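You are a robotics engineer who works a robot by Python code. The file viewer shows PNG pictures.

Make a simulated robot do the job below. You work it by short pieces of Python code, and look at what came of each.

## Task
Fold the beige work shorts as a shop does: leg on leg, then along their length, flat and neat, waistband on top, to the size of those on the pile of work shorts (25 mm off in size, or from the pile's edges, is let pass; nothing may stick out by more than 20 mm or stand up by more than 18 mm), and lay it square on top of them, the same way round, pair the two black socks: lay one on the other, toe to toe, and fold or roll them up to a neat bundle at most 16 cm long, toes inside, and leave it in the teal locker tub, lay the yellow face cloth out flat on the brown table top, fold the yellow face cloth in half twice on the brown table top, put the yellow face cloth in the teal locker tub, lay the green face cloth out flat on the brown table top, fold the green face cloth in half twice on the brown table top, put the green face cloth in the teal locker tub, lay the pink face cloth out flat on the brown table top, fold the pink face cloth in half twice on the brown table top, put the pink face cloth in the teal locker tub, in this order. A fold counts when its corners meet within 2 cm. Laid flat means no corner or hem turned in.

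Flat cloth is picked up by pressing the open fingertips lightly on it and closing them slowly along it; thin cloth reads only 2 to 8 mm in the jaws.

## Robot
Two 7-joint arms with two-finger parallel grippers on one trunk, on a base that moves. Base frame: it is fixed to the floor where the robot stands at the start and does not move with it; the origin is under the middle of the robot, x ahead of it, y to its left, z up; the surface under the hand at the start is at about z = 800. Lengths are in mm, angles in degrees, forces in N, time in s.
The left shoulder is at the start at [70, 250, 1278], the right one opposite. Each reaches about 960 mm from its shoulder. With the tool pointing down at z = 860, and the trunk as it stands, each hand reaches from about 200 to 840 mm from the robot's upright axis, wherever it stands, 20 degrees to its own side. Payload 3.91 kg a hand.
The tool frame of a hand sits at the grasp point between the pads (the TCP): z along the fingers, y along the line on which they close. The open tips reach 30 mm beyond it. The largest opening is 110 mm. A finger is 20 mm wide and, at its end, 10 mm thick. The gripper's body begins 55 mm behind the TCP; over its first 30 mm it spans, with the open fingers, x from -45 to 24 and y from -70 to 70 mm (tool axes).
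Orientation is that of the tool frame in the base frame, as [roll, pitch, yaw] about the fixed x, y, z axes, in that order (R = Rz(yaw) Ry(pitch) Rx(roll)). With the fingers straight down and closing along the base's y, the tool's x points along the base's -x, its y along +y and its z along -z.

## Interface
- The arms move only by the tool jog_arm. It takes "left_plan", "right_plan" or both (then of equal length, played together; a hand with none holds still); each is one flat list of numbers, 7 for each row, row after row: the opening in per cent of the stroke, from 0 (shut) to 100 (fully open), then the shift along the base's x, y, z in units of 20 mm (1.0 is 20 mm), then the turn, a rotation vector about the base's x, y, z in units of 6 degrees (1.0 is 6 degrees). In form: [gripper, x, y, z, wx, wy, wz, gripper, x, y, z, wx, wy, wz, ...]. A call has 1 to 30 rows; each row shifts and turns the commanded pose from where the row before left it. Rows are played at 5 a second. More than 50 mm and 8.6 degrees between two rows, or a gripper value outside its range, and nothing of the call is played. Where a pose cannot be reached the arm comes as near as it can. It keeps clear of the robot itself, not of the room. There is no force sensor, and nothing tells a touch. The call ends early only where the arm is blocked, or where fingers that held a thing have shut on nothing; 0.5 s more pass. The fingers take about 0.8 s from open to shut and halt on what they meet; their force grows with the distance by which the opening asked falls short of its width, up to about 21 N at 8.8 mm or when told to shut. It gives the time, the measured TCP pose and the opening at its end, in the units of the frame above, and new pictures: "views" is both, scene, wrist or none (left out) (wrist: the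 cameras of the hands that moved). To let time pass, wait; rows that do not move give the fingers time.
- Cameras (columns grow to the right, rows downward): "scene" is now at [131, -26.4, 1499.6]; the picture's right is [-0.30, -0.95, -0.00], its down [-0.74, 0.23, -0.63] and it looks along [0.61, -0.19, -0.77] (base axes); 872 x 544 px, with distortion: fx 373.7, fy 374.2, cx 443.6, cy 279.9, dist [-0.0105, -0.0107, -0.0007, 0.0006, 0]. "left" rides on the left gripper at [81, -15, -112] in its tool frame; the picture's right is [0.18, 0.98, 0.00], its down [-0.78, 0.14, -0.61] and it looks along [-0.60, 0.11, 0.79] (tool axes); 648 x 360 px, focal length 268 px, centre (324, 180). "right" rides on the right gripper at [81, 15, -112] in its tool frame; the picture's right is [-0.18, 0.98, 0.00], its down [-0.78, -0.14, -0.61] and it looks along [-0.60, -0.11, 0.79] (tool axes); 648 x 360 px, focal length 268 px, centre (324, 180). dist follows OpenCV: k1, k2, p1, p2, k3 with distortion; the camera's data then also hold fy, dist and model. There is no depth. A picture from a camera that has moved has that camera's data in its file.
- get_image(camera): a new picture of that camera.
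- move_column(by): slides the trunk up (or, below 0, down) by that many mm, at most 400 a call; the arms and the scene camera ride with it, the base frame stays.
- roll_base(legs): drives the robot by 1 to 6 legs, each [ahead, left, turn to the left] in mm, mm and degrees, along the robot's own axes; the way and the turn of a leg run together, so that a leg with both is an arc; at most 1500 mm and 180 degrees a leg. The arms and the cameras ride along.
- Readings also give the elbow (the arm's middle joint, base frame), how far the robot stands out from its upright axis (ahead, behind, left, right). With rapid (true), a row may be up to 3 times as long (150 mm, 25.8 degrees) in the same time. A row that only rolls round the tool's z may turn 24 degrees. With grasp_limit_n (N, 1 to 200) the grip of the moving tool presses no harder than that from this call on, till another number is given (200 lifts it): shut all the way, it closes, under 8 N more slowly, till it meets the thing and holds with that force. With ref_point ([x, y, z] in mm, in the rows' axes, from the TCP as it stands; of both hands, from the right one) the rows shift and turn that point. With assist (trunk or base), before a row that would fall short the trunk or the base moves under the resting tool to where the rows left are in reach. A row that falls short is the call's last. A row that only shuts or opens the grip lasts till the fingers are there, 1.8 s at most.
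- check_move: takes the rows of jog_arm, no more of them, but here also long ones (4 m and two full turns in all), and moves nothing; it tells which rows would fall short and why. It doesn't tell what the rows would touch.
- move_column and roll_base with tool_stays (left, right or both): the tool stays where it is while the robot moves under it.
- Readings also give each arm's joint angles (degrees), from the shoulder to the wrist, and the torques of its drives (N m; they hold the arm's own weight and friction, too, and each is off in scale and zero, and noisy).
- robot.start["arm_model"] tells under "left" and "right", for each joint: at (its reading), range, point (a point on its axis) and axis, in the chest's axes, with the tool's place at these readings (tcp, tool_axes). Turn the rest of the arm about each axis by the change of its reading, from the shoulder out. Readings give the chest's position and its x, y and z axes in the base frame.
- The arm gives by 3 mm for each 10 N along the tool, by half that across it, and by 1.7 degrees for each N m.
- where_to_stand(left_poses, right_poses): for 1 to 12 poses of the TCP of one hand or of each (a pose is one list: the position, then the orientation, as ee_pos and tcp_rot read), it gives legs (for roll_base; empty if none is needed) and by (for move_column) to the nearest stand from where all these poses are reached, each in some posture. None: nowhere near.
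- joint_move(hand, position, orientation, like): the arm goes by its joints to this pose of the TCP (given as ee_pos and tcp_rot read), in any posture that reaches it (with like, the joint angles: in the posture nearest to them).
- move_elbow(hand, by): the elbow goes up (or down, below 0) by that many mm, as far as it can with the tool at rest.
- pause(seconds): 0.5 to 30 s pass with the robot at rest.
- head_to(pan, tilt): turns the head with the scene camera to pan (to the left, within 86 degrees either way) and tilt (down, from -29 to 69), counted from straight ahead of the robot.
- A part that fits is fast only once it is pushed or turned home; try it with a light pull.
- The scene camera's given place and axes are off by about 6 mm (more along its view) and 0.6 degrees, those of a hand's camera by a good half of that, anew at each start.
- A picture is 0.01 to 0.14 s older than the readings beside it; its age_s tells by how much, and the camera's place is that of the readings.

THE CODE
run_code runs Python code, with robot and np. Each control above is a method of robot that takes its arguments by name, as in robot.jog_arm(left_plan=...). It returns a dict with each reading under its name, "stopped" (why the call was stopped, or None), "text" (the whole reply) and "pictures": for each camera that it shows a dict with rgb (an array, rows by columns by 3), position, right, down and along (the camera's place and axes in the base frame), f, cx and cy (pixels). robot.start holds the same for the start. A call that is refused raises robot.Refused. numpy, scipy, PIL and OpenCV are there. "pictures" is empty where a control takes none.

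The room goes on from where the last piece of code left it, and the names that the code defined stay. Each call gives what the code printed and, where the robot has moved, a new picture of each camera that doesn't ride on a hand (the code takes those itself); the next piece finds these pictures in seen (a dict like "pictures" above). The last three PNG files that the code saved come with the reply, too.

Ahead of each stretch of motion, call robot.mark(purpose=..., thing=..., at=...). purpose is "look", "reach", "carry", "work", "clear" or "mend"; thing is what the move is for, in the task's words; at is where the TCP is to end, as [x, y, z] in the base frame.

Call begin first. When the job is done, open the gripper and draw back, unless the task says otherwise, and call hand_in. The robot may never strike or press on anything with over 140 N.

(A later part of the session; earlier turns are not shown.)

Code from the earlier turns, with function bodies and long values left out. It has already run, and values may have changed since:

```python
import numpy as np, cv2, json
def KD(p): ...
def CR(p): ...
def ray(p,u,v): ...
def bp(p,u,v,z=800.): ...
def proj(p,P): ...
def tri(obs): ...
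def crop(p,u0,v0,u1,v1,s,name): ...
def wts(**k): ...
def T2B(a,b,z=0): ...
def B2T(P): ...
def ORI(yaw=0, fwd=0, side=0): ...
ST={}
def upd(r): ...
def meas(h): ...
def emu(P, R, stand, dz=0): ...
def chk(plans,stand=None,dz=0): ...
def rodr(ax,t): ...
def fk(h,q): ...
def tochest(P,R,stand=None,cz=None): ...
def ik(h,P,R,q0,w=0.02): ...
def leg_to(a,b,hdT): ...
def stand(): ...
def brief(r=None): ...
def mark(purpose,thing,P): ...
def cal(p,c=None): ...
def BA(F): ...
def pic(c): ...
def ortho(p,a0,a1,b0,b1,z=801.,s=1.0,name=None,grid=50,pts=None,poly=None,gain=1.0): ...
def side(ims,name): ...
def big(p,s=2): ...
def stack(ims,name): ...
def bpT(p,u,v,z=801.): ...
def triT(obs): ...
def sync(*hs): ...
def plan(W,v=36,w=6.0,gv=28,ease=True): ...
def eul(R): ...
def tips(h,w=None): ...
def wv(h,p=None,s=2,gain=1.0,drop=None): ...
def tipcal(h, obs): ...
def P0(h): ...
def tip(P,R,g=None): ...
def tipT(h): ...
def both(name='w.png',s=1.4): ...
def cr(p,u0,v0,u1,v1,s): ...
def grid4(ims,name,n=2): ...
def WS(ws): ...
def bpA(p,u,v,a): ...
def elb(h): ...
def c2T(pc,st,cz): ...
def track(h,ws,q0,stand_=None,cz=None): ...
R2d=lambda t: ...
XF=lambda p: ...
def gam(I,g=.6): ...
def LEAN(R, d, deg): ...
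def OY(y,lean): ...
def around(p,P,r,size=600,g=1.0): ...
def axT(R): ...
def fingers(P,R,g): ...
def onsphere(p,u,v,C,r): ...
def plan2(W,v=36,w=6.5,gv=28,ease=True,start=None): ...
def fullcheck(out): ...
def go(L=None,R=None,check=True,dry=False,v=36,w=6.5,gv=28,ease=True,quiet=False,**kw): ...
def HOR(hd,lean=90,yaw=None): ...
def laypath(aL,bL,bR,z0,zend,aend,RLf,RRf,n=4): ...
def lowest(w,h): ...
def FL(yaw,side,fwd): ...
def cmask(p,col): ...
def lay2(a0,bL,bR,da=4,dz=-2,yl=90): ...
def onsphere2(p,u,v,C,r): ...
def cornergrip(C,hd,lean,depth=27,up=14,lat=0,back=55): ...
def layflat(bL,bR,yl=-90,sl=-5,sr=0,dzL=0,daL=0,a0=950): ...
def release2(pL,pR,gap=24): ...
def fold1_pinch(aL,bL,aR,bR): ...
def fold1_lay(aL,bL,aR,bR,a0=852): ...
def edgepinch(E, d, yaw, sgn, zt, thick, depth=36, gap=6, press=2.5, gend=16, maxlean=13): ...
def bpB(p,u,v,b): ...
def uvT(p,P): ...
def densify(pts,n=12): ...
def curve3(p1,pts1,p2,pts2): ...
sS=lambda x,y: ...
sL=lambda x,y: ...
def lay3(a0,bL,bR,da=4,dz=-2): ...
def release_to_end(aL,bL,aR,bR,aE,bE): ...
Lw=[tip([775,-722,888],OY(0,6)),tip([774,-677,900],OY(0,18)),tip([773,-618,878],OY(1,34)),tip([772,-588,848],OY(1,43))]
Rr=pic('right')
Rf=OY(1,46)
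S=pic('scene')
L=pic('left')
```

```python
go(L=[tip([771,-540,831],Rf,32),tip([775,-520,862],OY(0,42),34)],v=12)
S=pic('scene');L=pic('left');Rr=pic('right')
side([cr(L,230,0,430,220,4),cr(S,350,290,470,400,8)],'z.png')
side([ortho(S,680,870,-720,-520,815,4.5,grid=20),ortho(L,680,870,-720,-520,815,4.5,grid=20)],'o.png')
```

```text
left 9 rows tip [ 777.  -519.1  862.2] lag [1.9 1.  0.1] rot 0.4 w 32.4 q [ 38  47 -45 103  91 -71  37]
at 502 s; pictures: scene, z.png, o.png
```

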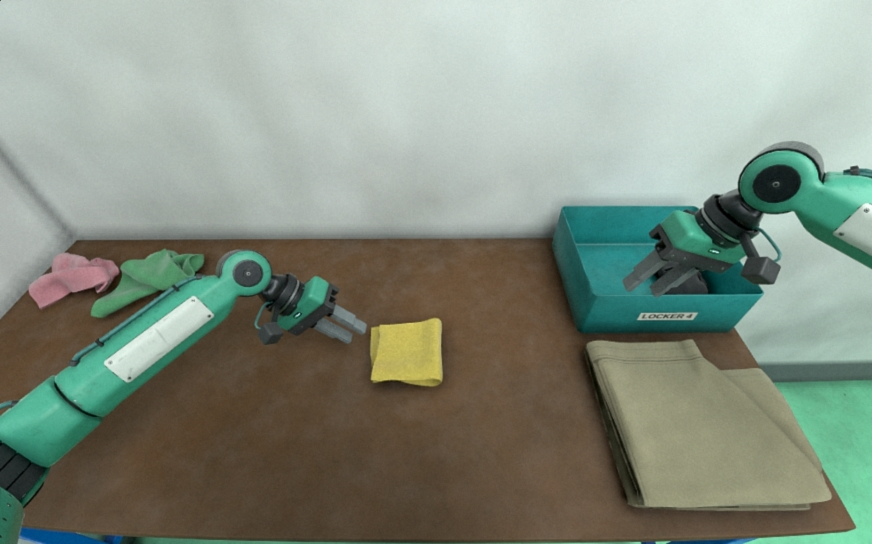

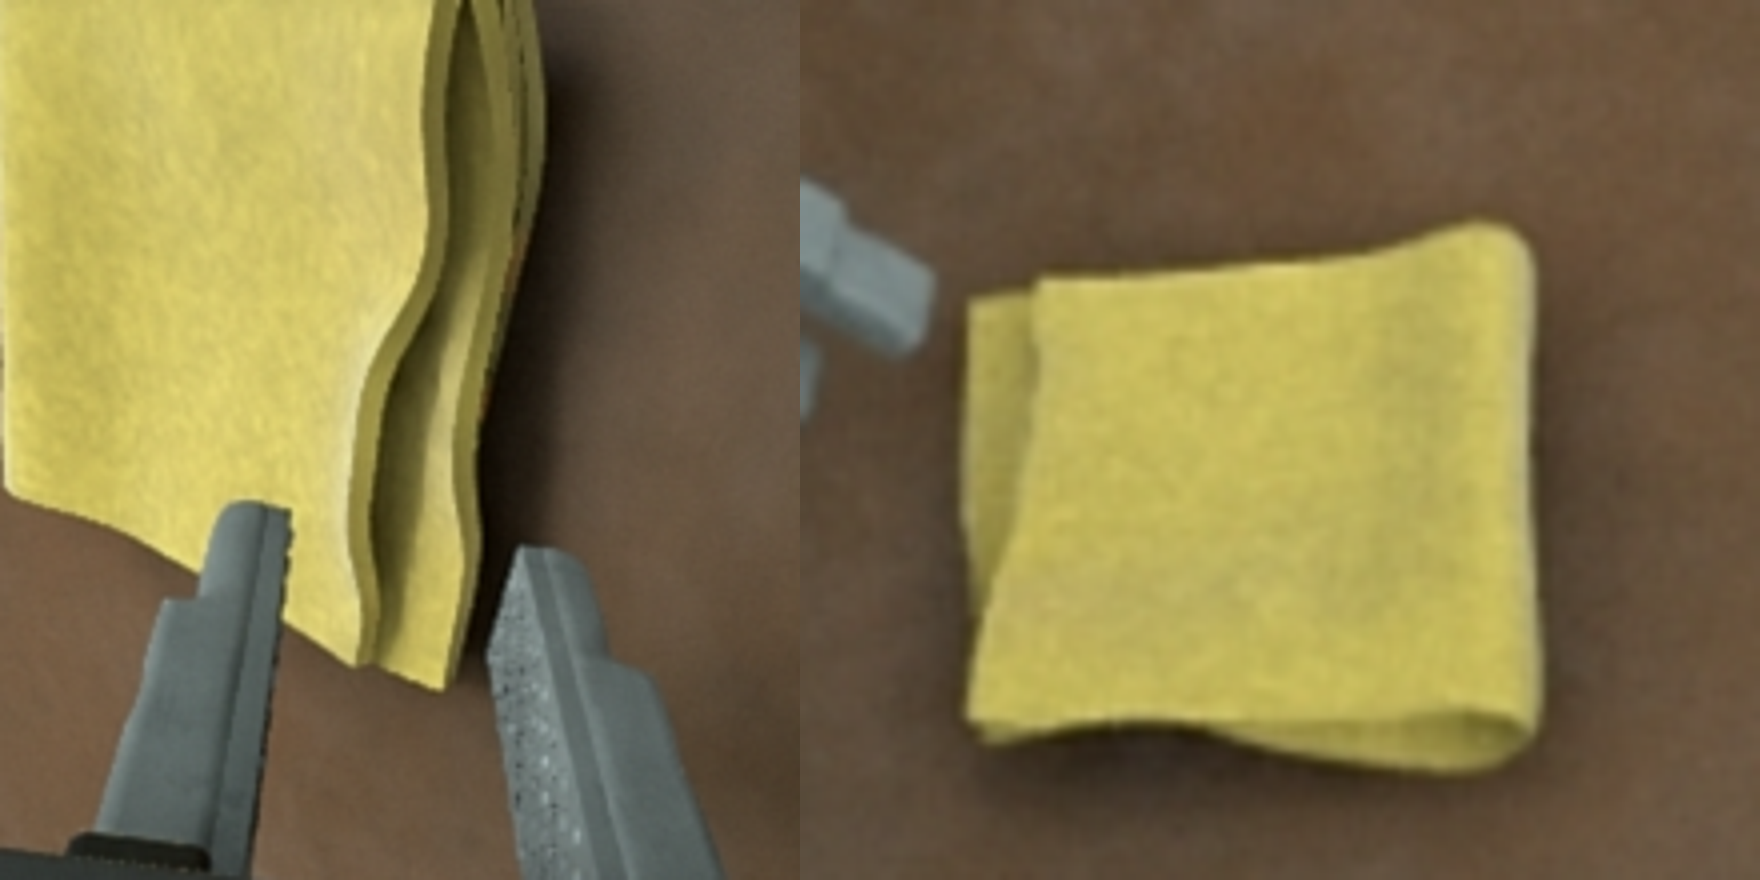

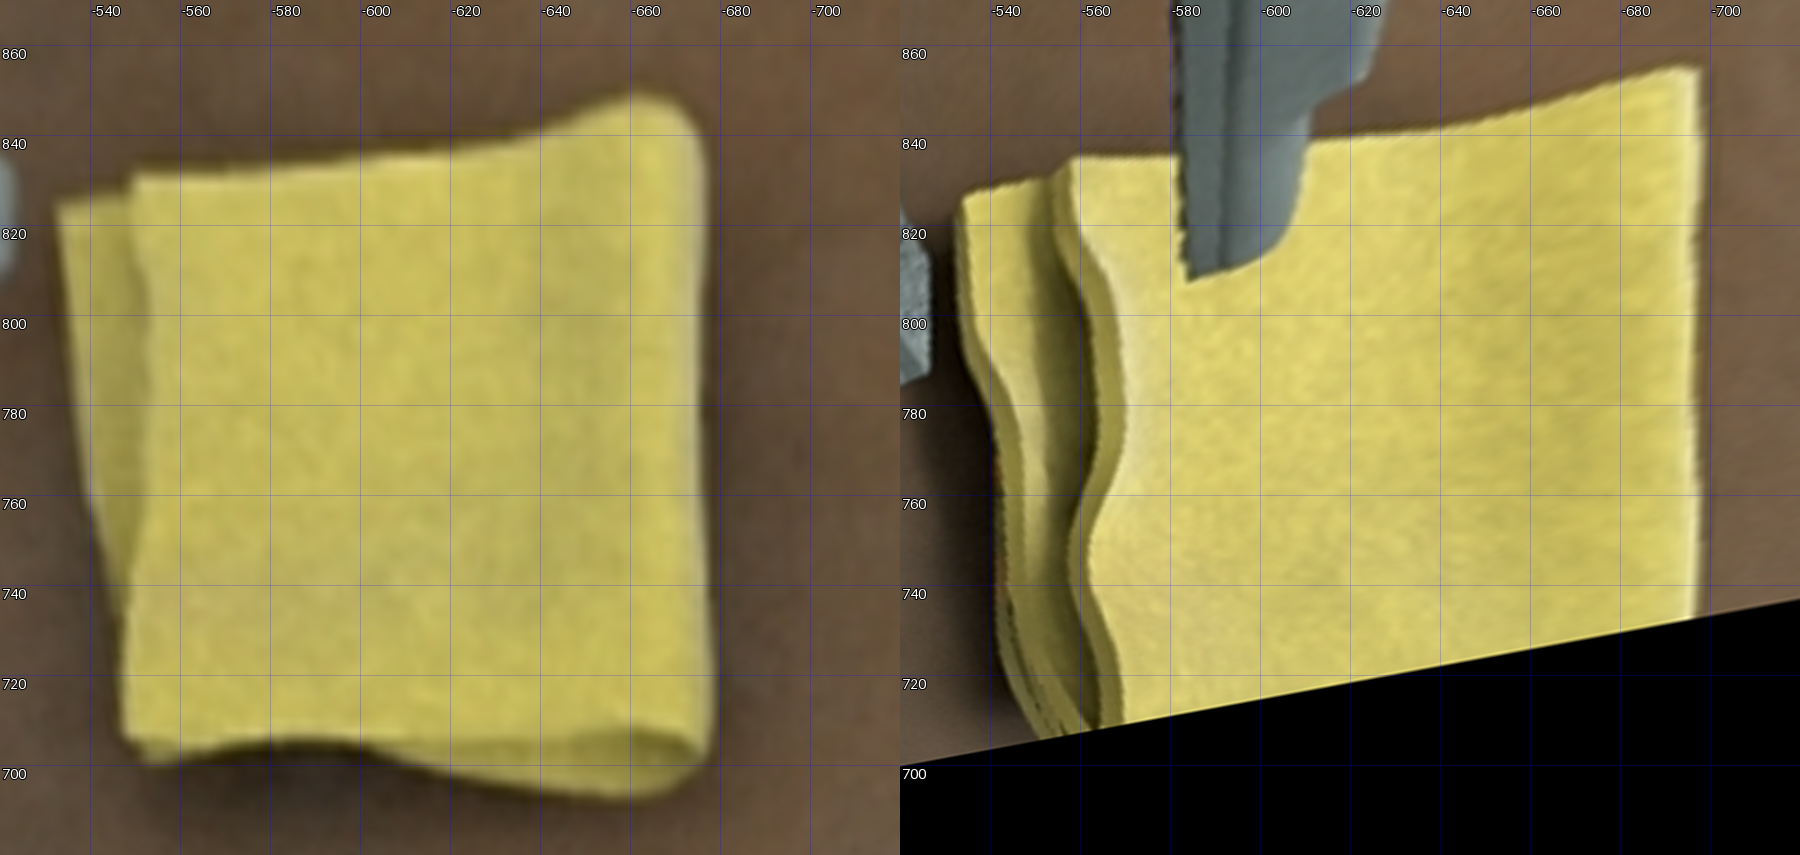

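```python
t2=triT([(L,340.2-.5,172.5-.5),(S,371-.5,327.5-.5)]);t1=triT([(L,319.2-.5,166.5-.5),(S,379.6-.5,324.6-.5)])
print(t2,t1,np.linalg.norm((t1[0]-t2[0])[:2]))
print('spine far',triT([(L,230+8/4,490/4),(S,350+(1500-800)/8,290+225/8)]))
side([cr(L,300,120,370,190,12),cr(S,362,315,392,345,28)],'z.png')
```

```text
(array([ 822.2, -532.4,  819.7]), array([0.1, 0.1])) (array([ 824.8, -550.3,  825.7]), array([0., 0.])) 18.08784122000187
spine far (array([ 836.4, -667.9,  831.5]), array([1.3, 1.3]))
at 502 s; pictures: z.png
```

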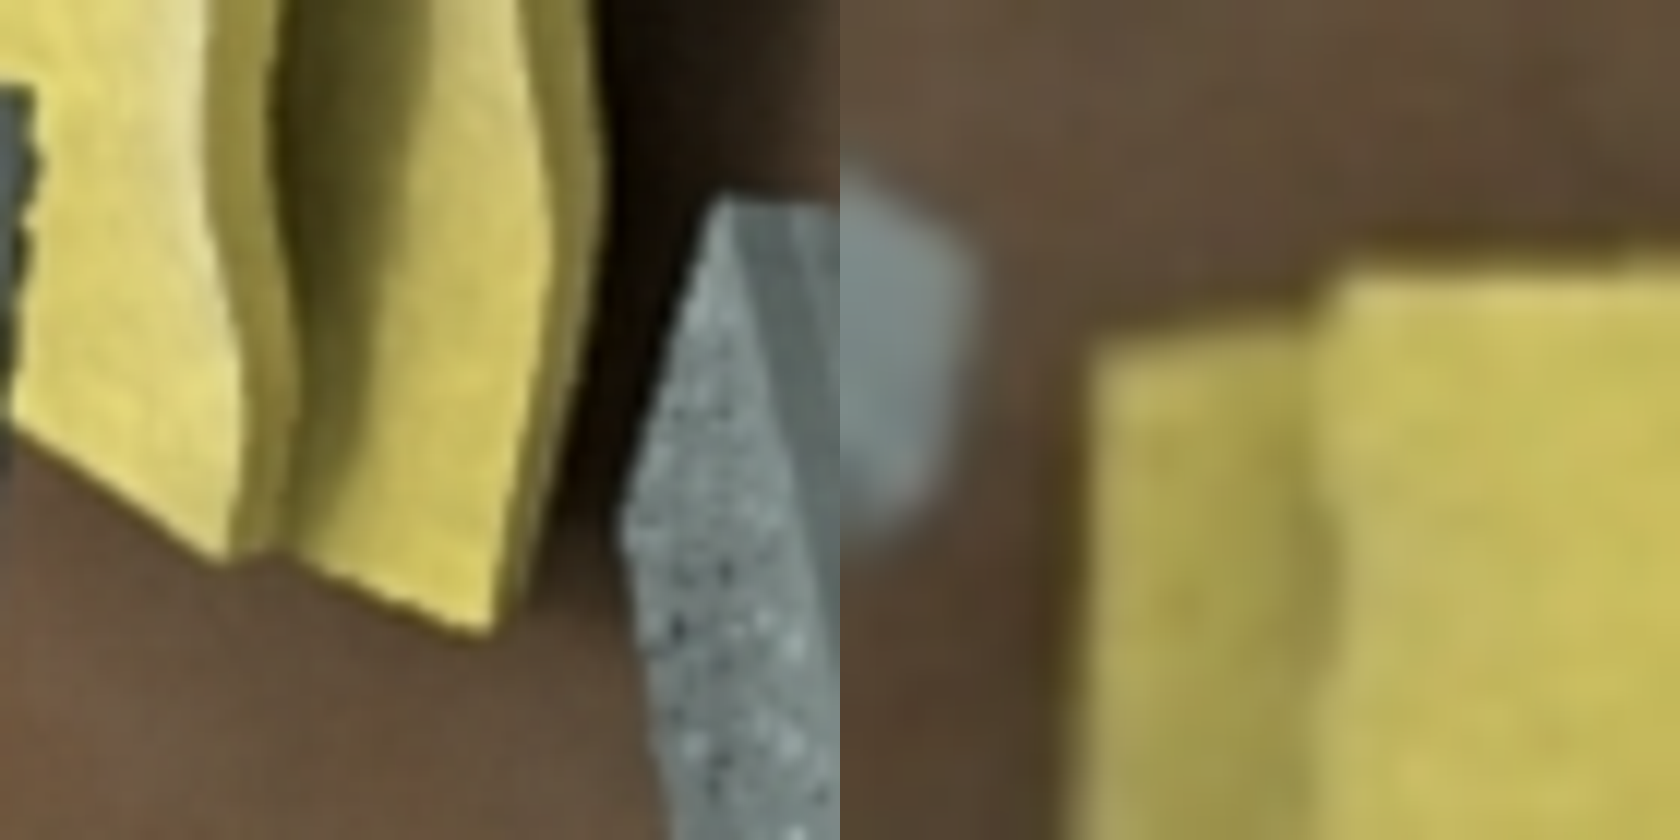

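```python
p=pic('scene')
big(p,1.8).save('s.png')
ortho(p,640,1130,-1300,-460,z=815,s=1.6,name='o.png')
both()
print(ST['left_gripper_width'],tipT('left'),tipT('right'),stand())
```

```text
32.4 [ 777.  -519.1  862.2] [ 755.5 -984.3 1000.7] [ 2.220e+02 -6.801e+02 -2.000e-01]
at 502 s; pictures: s.png, o.png, w.png
```

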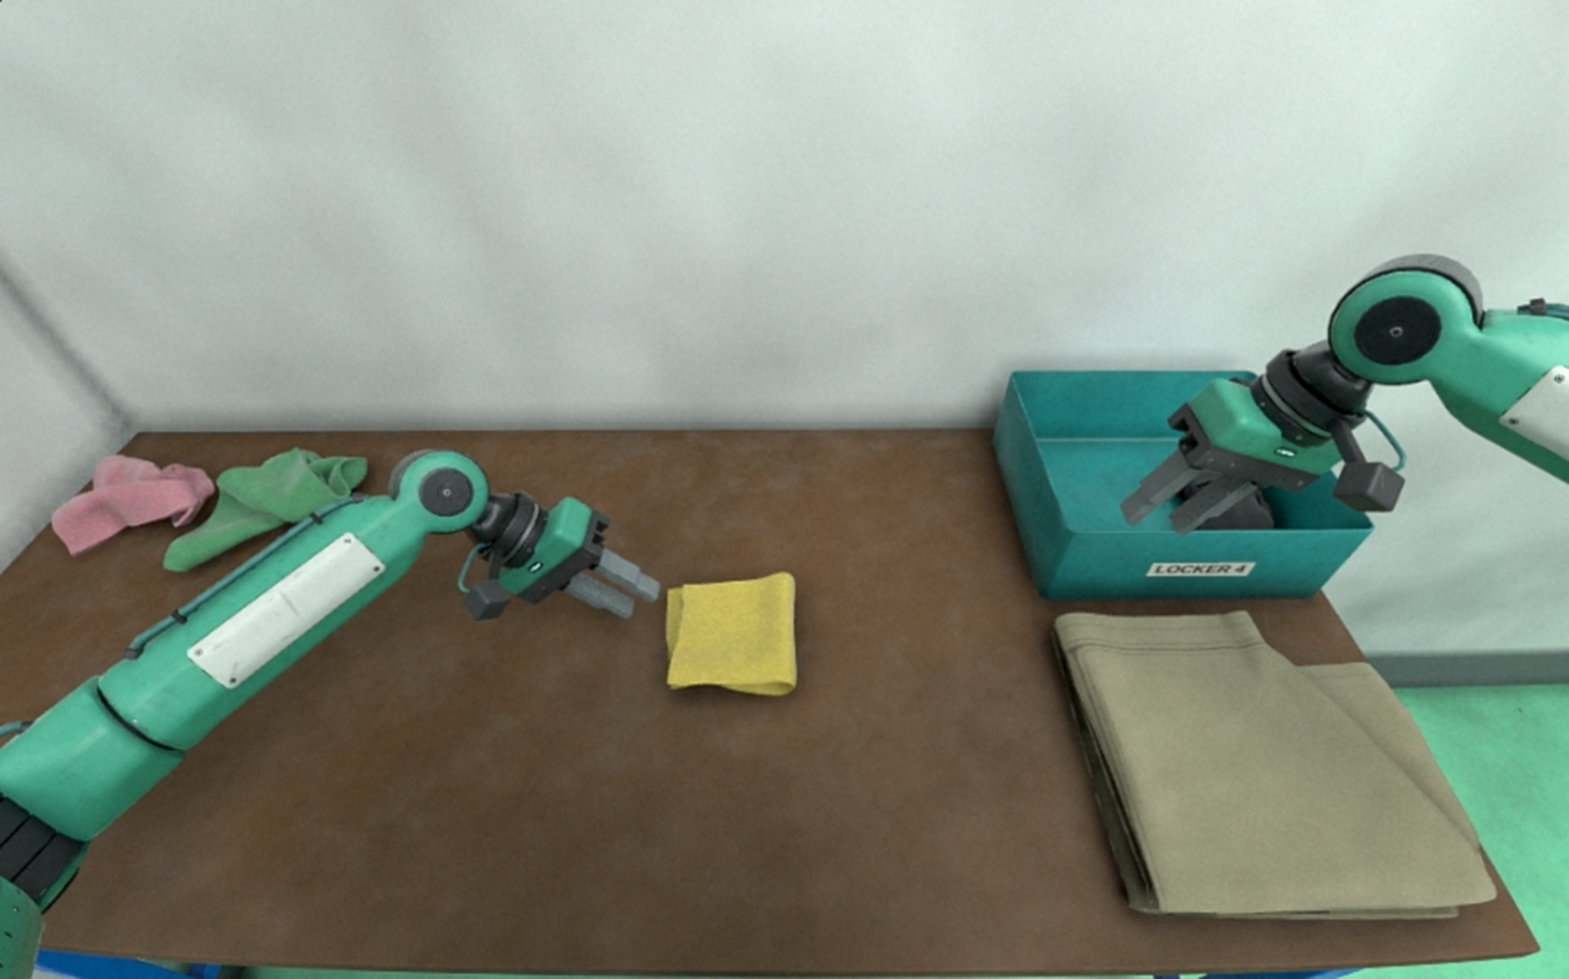

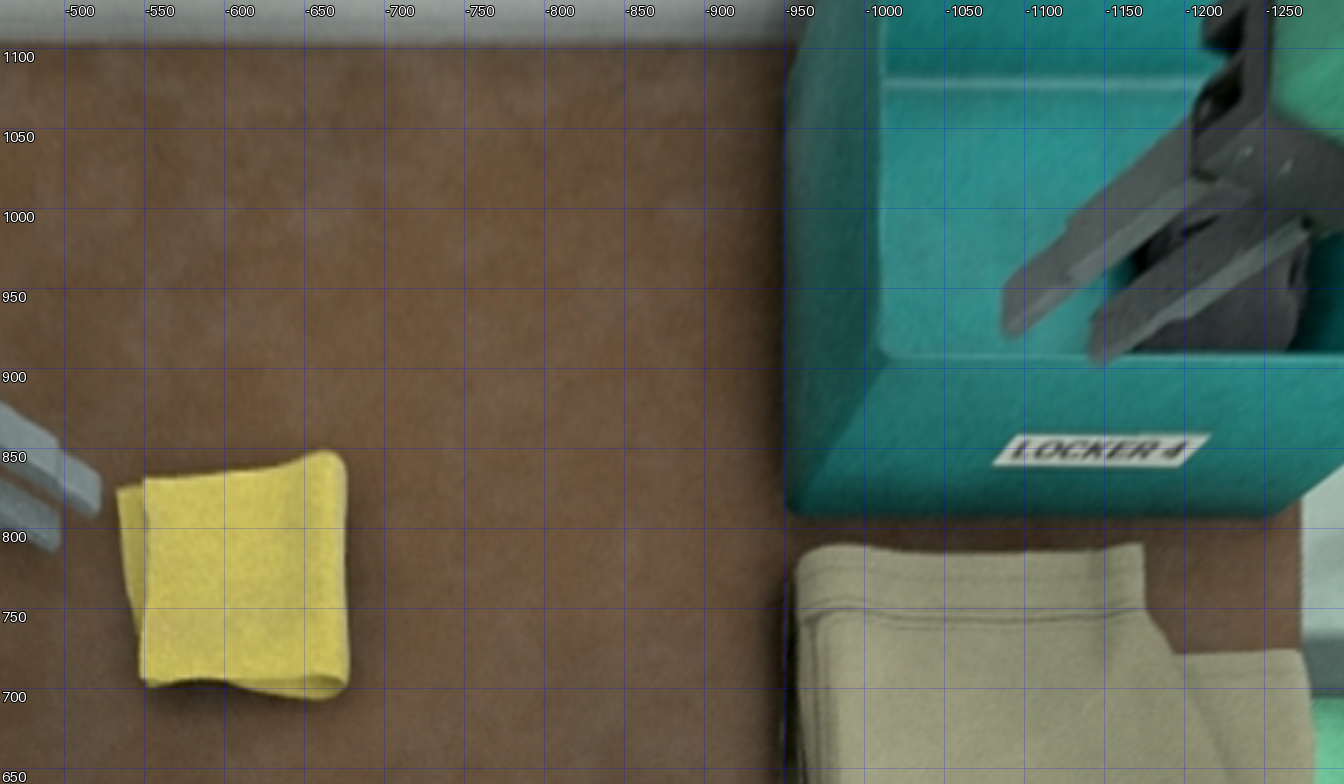

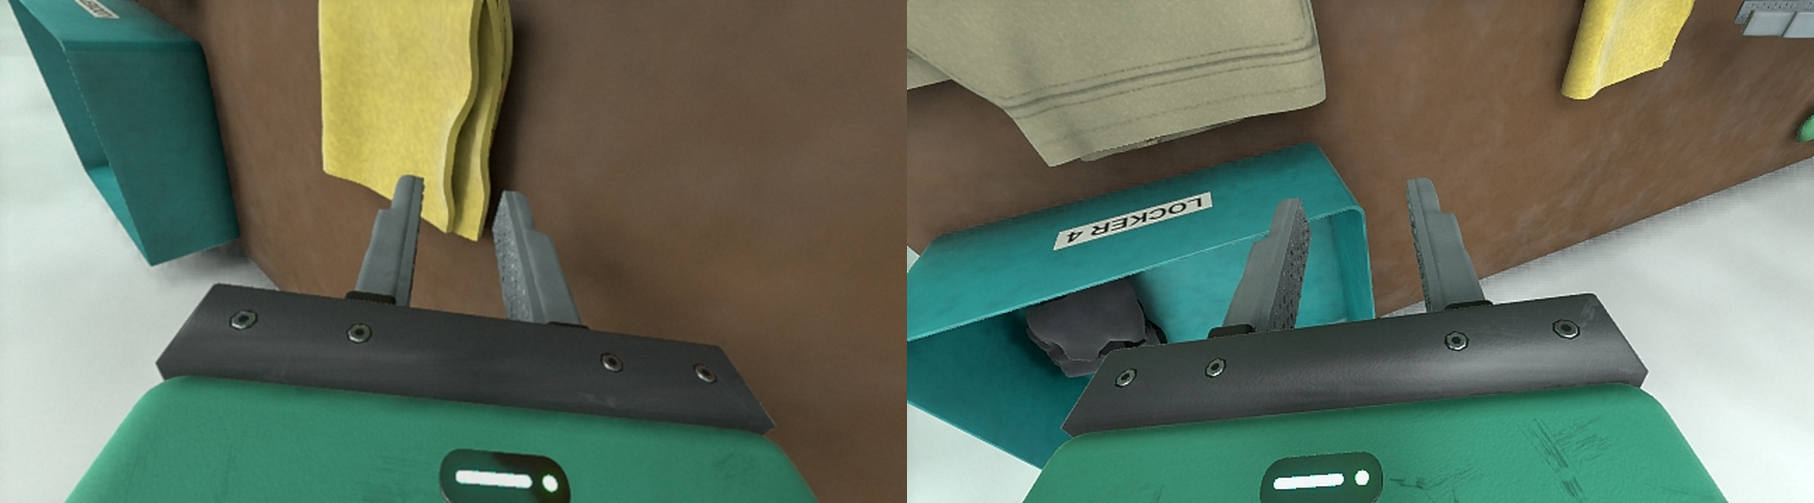

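```python
W=edgepinch([768,-677],[0,1],0,+1,799.5,13,depth=36,gap=7,press=1.5,gend=20,maxlean=24)
for w_ in W: print(np.round(w_[0],1),w_[2],fingers(*w_))
Rw=[tip([764,-760,915],OY(0,-17),44),tip([768,W[0][0][1]-3,850],W[0][1],43)]
track('right',WS(Rw+[tip(*W[0]),tip(*W[2]),tip([800,-760,1000],OY(0,-30)),tip([950,-1010,1070],OY(0,-35)),tip([955,-1030,920],OY(0,-35)),tip([955,-1105,812],OY(0,-24))]),np.array(ST['right_joint angles']))
go(R=Rw+[tip(*W[0]),tip(*W[2]),tip([800,-760,1000],OY(0,-30)),tip([950,-1010,1070],OY(0,-35)),tip([955,-1030,920],OY(0,-35)),tip([955,-1105,812],OY(0,-24))],dry=True)
print(elb('right'))
```

```text
[ 768.  -662.5  804.3] 43 (array([ 768. , -688.2,  798. ]), array([ 768. , -636.8,  810.6]))
[ 768.  -656.8  804.2] 31.5 (array([ 768. , -676.6,  798. ]), array([ 768. , -636.9,  810.4]))
[ 768. -651.  804.] 20 (array([ 768. , -664.8,  798. ]), array([ 768. , -637.2,  809.9]))
right [ 764. -769.  944.] q [ 73.  38. -80. 107.  84. -77.  67.] err 0.0 elbowT [  606. -1159.  1111.]
right [ 768. -673.  879.] q [ 70.  23. -86.  97.  76. -76.  73.] err 0.0 elbowT [  646. -1067.  1078.]
right [ 768. -670.  833.] q [ 67.  22. -88.  94.  73. -72.  72.] err 0.0 elbowT [  640. -1061.  1056.]
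right [ 768. -663.  831.] q [ 63.  25. -85.  95.  74. -64.  68.] err 0.0 elbowT [  625. -1079.  1039.]
right [ 800. -775. 1026.] q [ 74.  40. -70. 103.  95. -75.  59.] err 0.0 elbowT [  598. -1173.  1121.]
right [  950. -1027.  1095.] q [ 81.  43. -62.  58. 107. -96.  18.] err 0.0 elbowT [  594. -1188.  1163.]
right [  955. -1047.   945.] q [ 70.  42. -63.  52. 105. -87.   6.] err 0.0 elbowT [  585. -1182.  1103.]
right [  955. -1117.   839.] q [ 67.  38. -69.  39.  98. -82.  -6.] err 0.0 elbowT [  592. -1164.  1082.]
41 rows; CHECK: every row is in reach
[  451. -1296.  1168.]
at 502 s; pictures: scene
```

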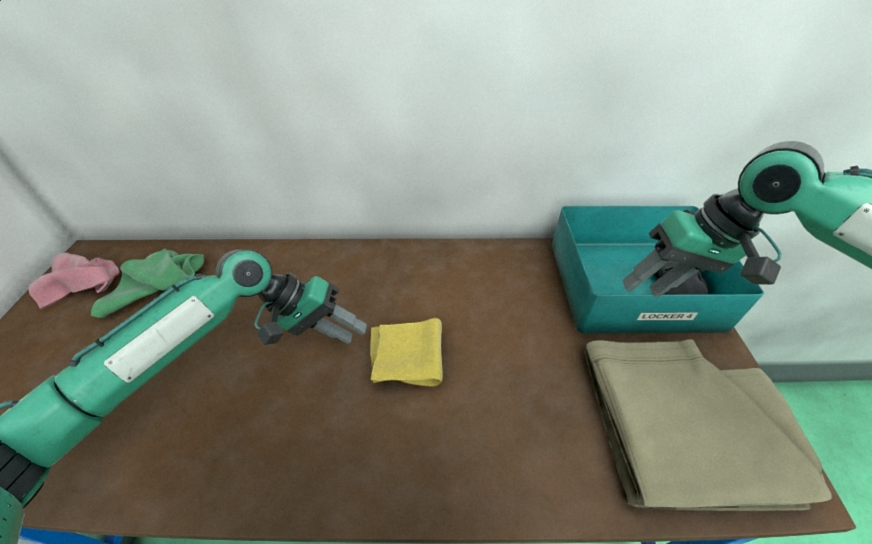

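```python
mark('reach','yellow face cloth',T2B(*Rw[-1][0]))
go(R=Rw,v=[40,26])
both(); p=pic('scene'); cr(p,330,230,560,420,5).save('s.png')
```

```text
right 12 rows tip [ 768.9 -666.2  850.7] lag [ 0.9 -0.6  0.8] rot 0.2 w 44.5 q [ 71  23 -86  98  76 -76  74]
at 506 s; pictures: scene, w.png, s.png
```

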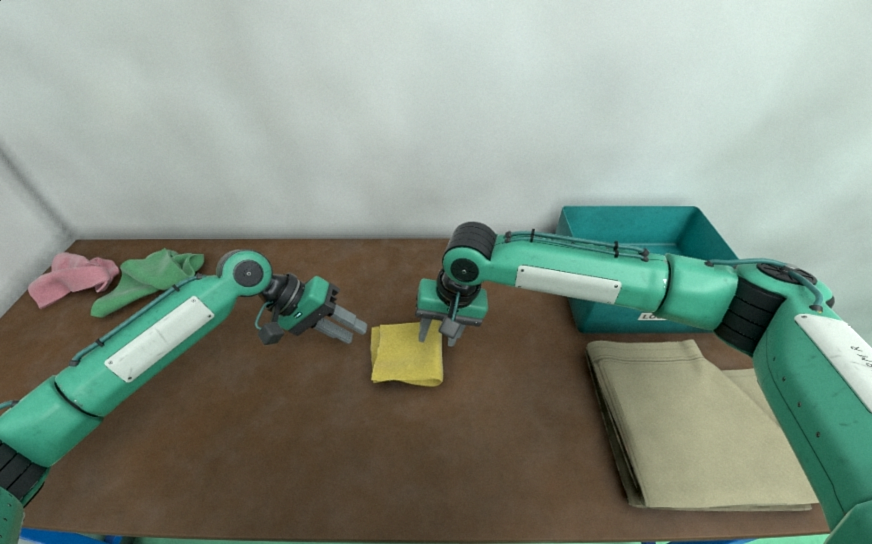

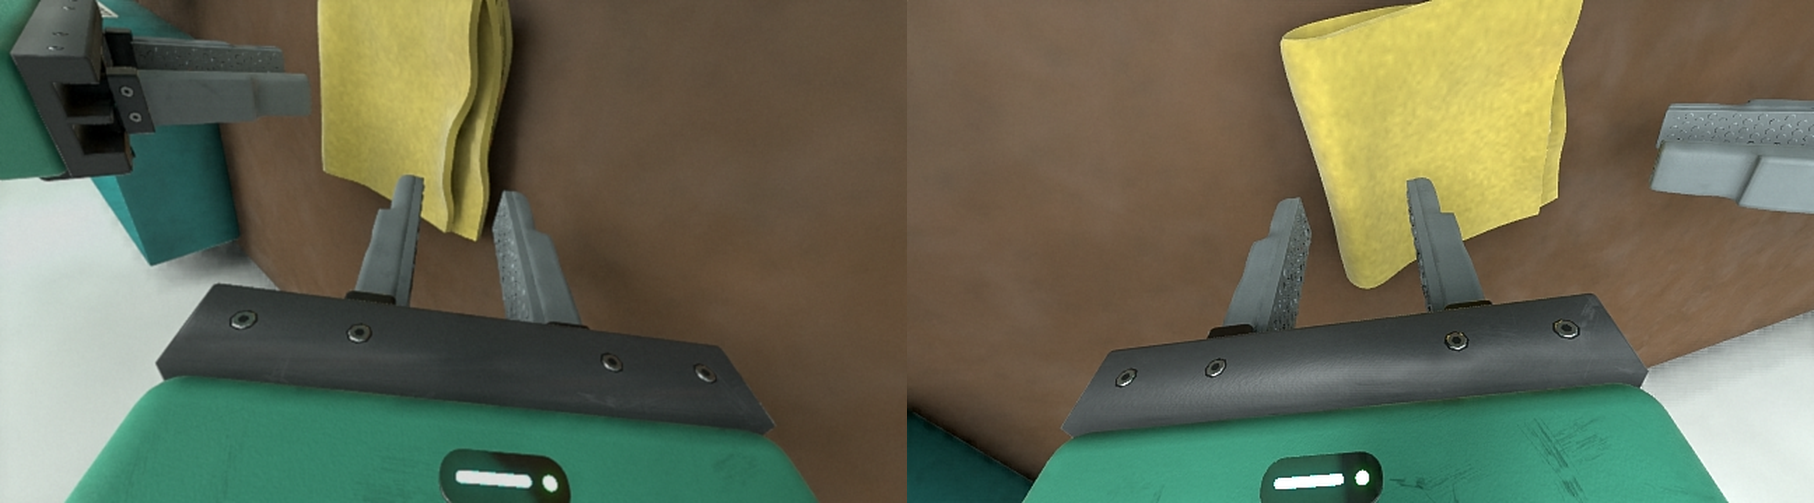

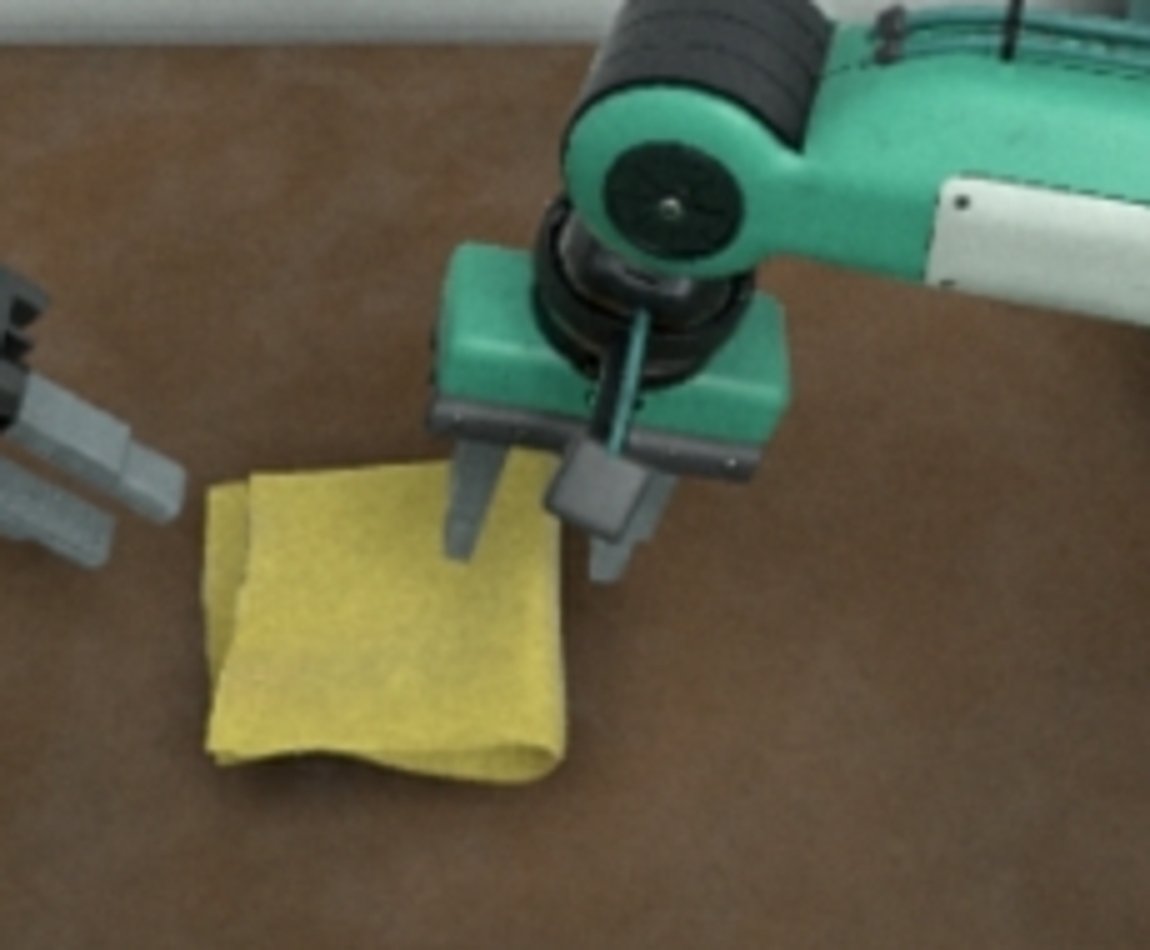

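```python
pr=pic('right'); pl=pic('left')
ortho(pr,680,870,-720,-510,z=818,s=4,name='o.png',grid=20)
for (u,v) in [(1281,42),(1312,160),(1347,275)]:
    print([bpT(pr,(u-907)/1.4,v/1.4,z) for z in (815,822)])
print('T1',triT([(pr,(1539-907)/1.4,213/1.4),(pl,447/1.4,233/1.4)]),'T2',triT([(pr,(1558-907)/1.4,197/1.4),(pl,478/1.4,240/1.4)]))
```

```text
[array([ 705. , -677.7,  815. ]), array([ 704.2, -677.9,  822. ])]
[array([ 756.3, -678.4,  815. ]), array([ 753.5, -678.6,  822. ])]
[array([ 832.4, -676.7,  815. ]), array([ 826.5, -677. ,  822. ])]
T1 (array([ 827.4, -552.2,  819.2]), array([1.5, 1.5])) T2 (array([ 825.2, -534.1,  811.3]), array([1.1, 1.1]))
at 506 s; pictures: o.png
```

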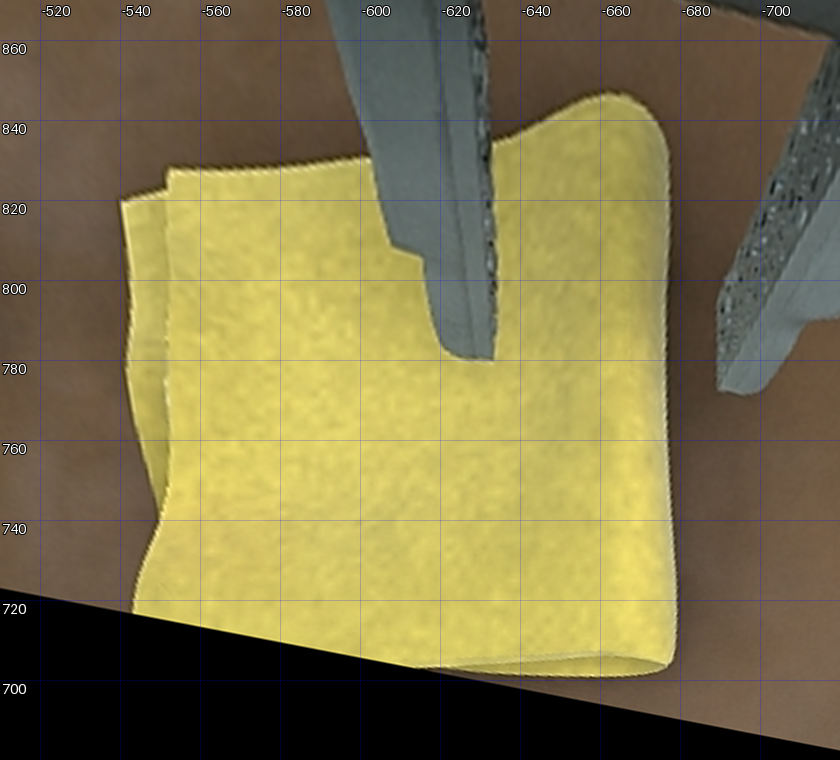

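```python
mark('reach','yellow face cloth',T2B(*tip(*W[0])[0]))
go(R=[tip([768,W[0][0][1]-1,822],W[0][1],43),tip(*W[0])],v=[16,8])
both(); p=pic('scene'); cr(p,330,230,560,420,5).save('s.png')
```

```text
right 6 rows tip [ 768.4 -663.1  806.4] lag [ 0.5 -0.6  2.1] rot 0.2 w 44.5 q [ 68  22 -89  95  73 -72  72]
at 507 s; pictures: scene, w.png, s.png
```

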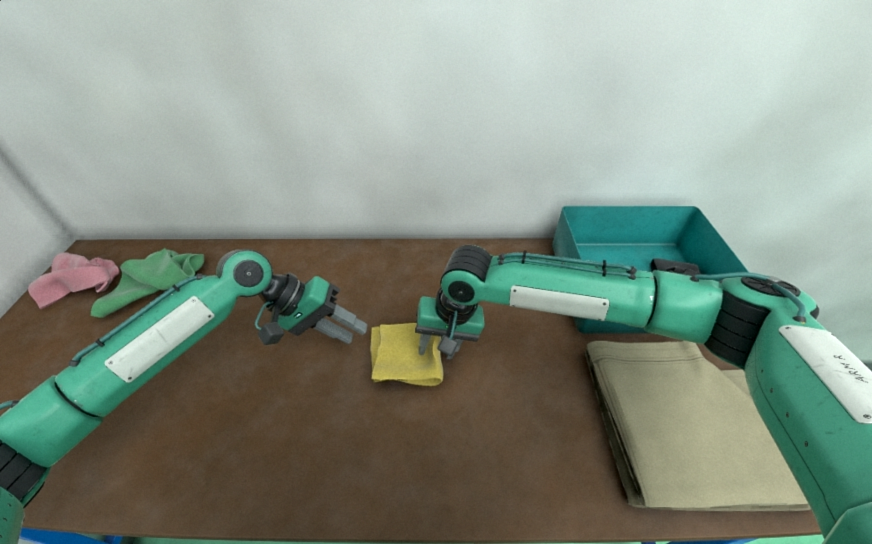

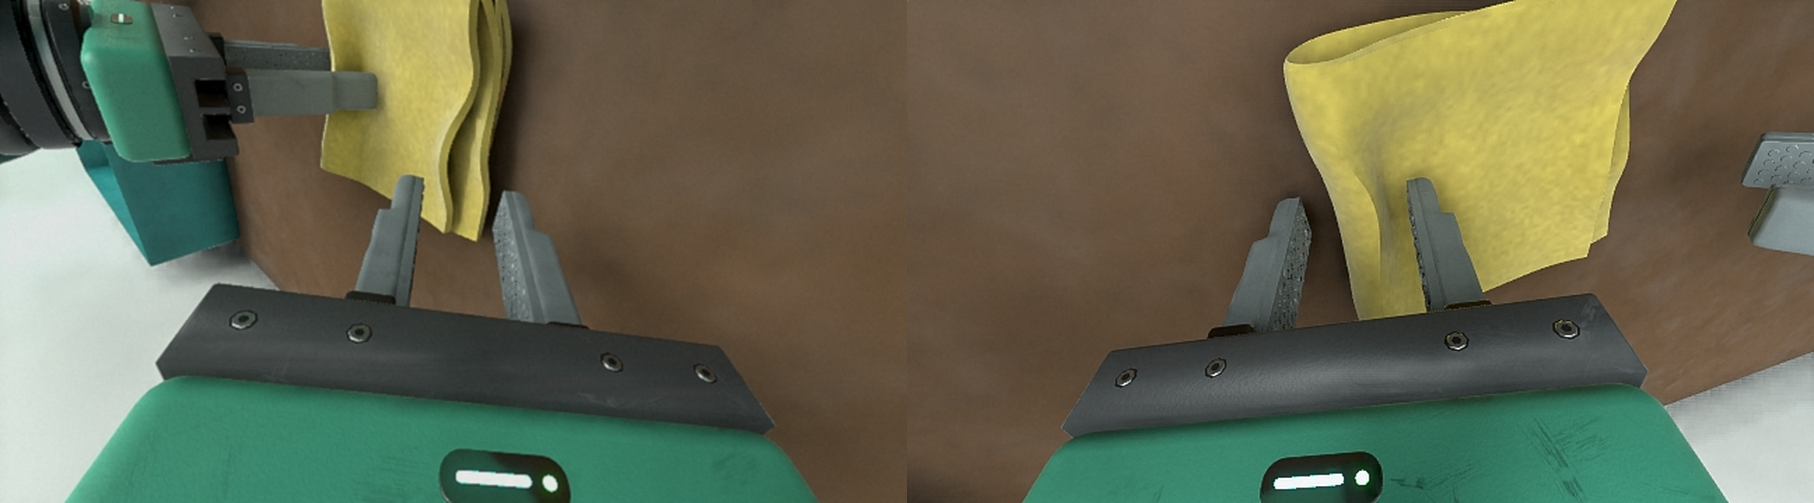

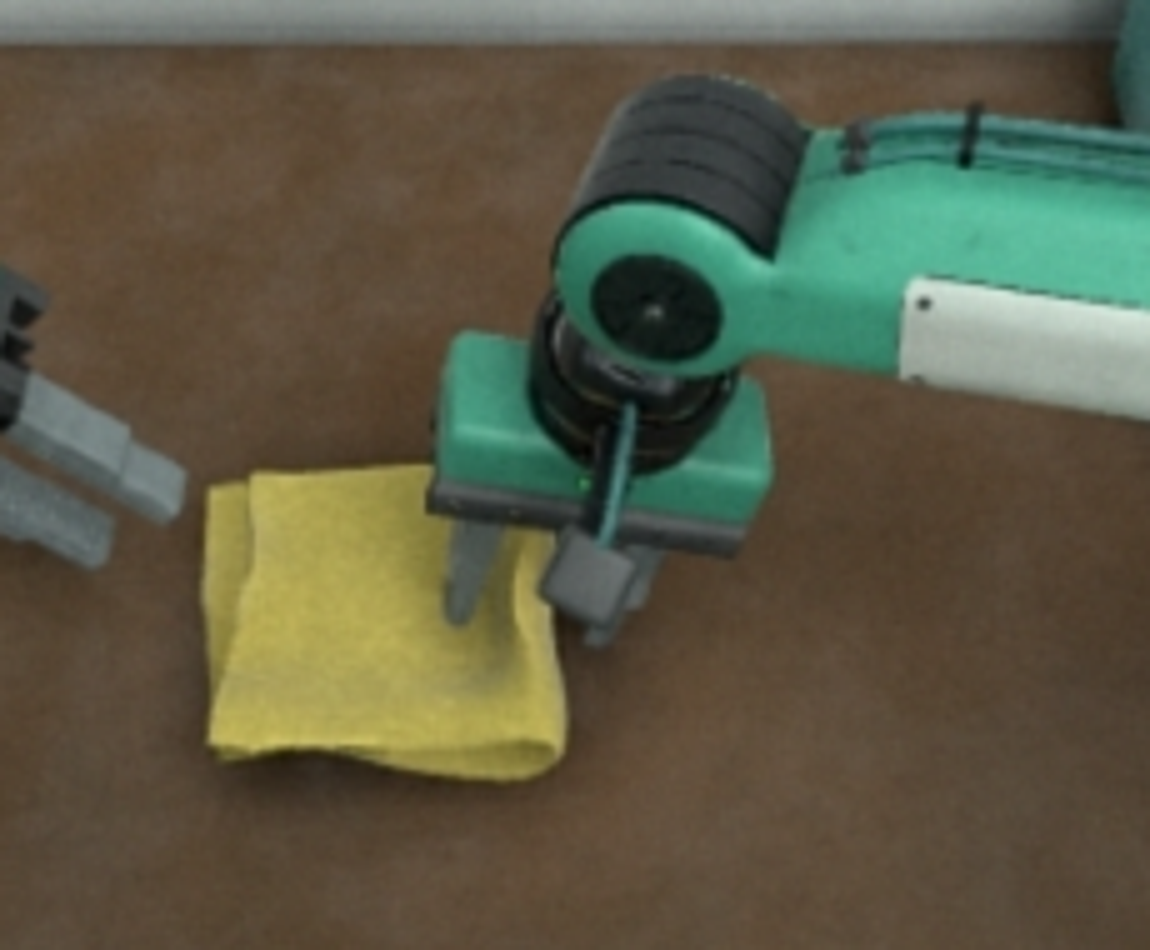

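```python
W=edgepinch([768,-677],[0,1],0,+1,799.5,10,depth=35,gap=7,press=1.5,gend=18,maxlean=22)
for w_ in W: print(np.round(w_[0],1),w_[2],fingers(*w_))
go(R=[tip(*W[1]),tip(*W[2]),(None,None,0)],v=6,gv=5,ease=False)
both(); p=pic('scene'); cr(p,330,230,560,420,5).save('s.png')
```

```text
[ 768.  -663.   802.9] 42 (array([ 768. , -688.5,  798. ]), array([ 768. , -637.5,  807.8]))
[ 768.  -657.   802.9] 30.0 (array([ 768. , -676.4,  798. ]), array([ 768. , -637.6,  807.7]))
[ 768.  -651.   802.7] 18 (array([ 768. , -664.2,  798. ]), array([ 768. , -637.8,  807.4]))
right 7 rows tip [ 769.1 -652.3  806.5] lag [ 1.  -1.3  3.8] rot 0.2 w 12.9 q [ 66  23 -87  96  74 -67  71]
at 510 s; pictures: scene, w.png, s.png
```

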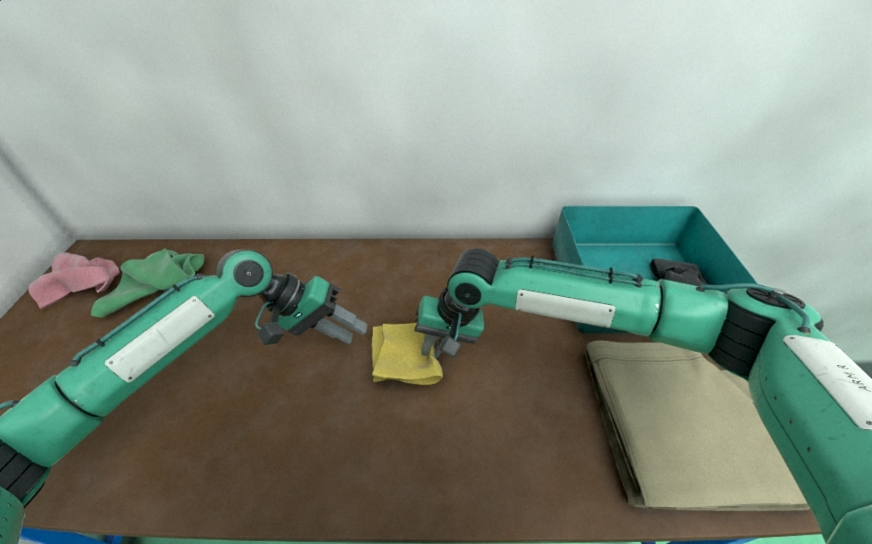

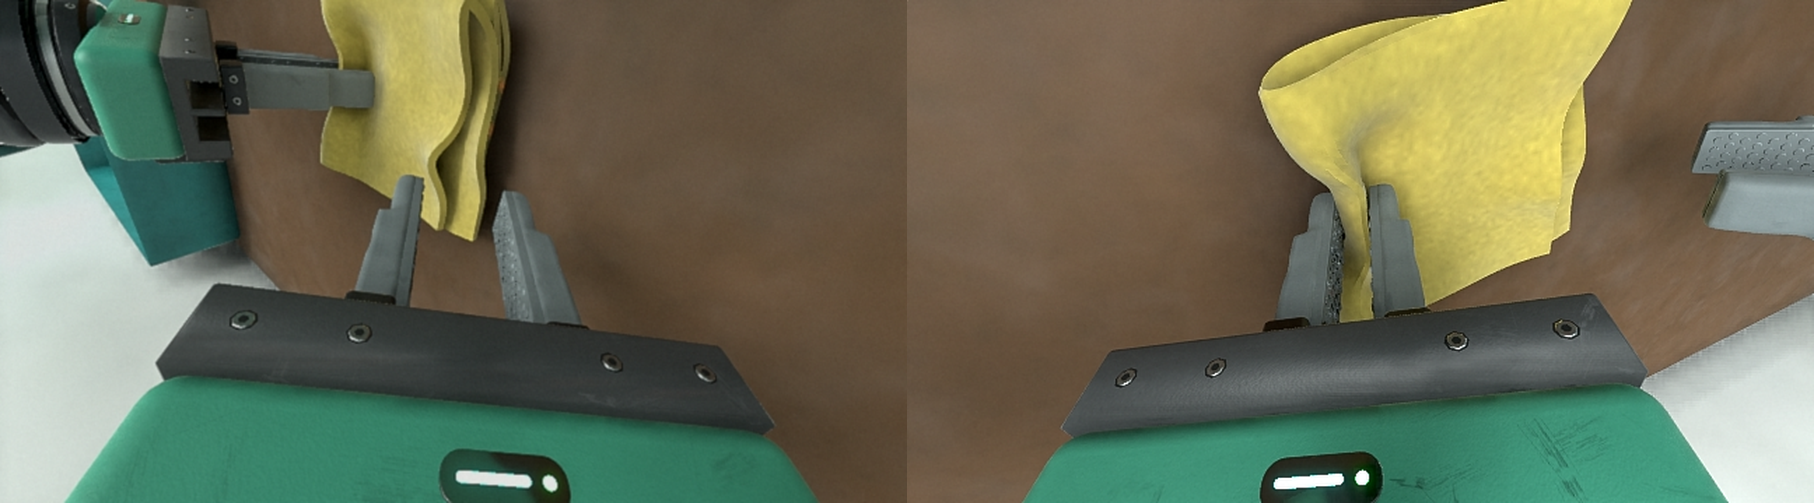

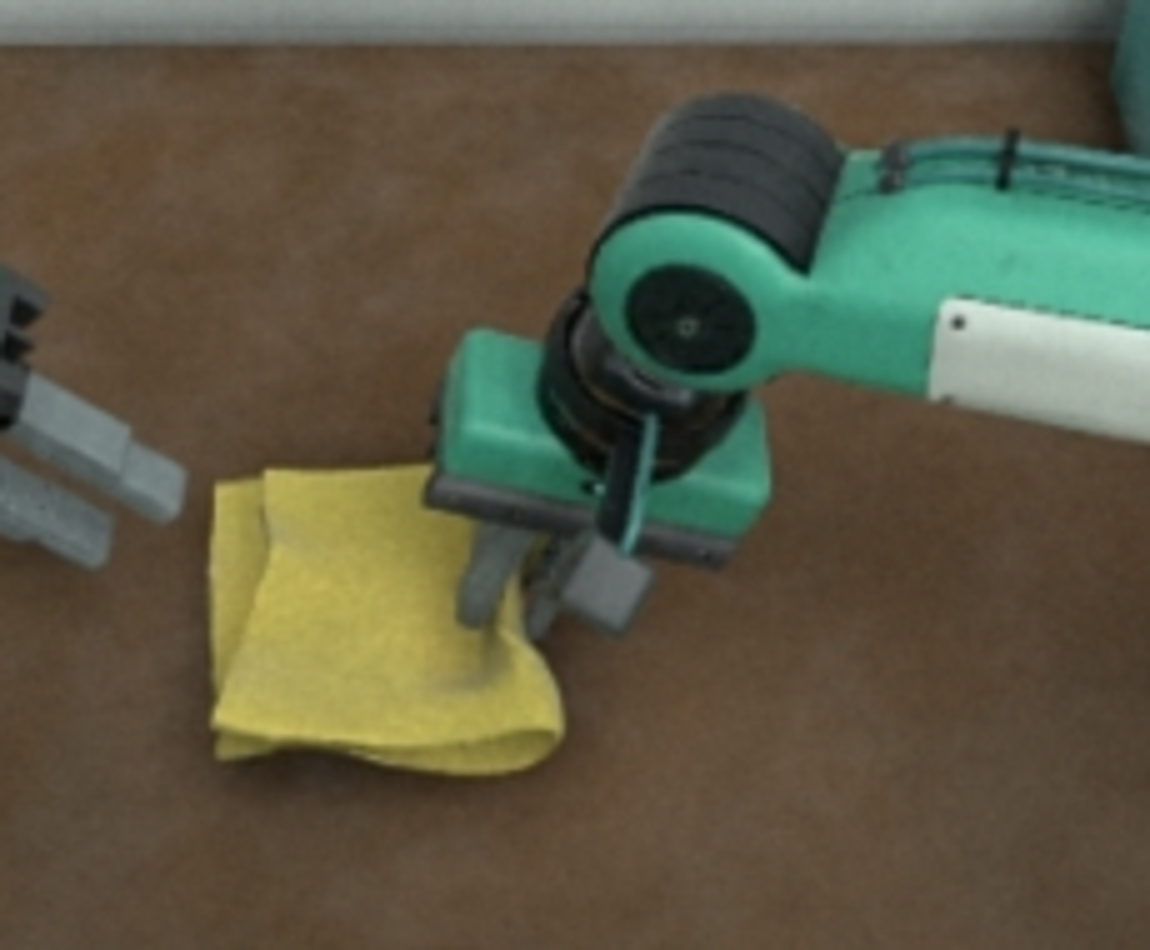

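```python
Rw=[tip([768,-646,850],OY(0,-21)),tip([772,-636,925],OY(0,-20)),tip([815,-730,1030],OY(0,-20)),tip([910,-920,1082],OY(0,-22)),tip([950,-1030,1066],OY(0,-26)),tip([953,-1046,985],OY(0,-32))]
mark('carry','yellow face cloth',T2B(*Rw[-1][0]))
go(R=Rw,v=[14,20,32,36,30,18])
both(); p=pic('scene'); cr(p,520,120,800,360,4).save('s.png')
```

```text
right 29 rows tip [  953.9 -1046.3   986.2] lag [ 1.1 -0.3  1.3] rot 0.3 w 10.5 q [ 77  44 -67  56 106 -91  10]
at 517 s; pictures: scene, w.png, s.png
```

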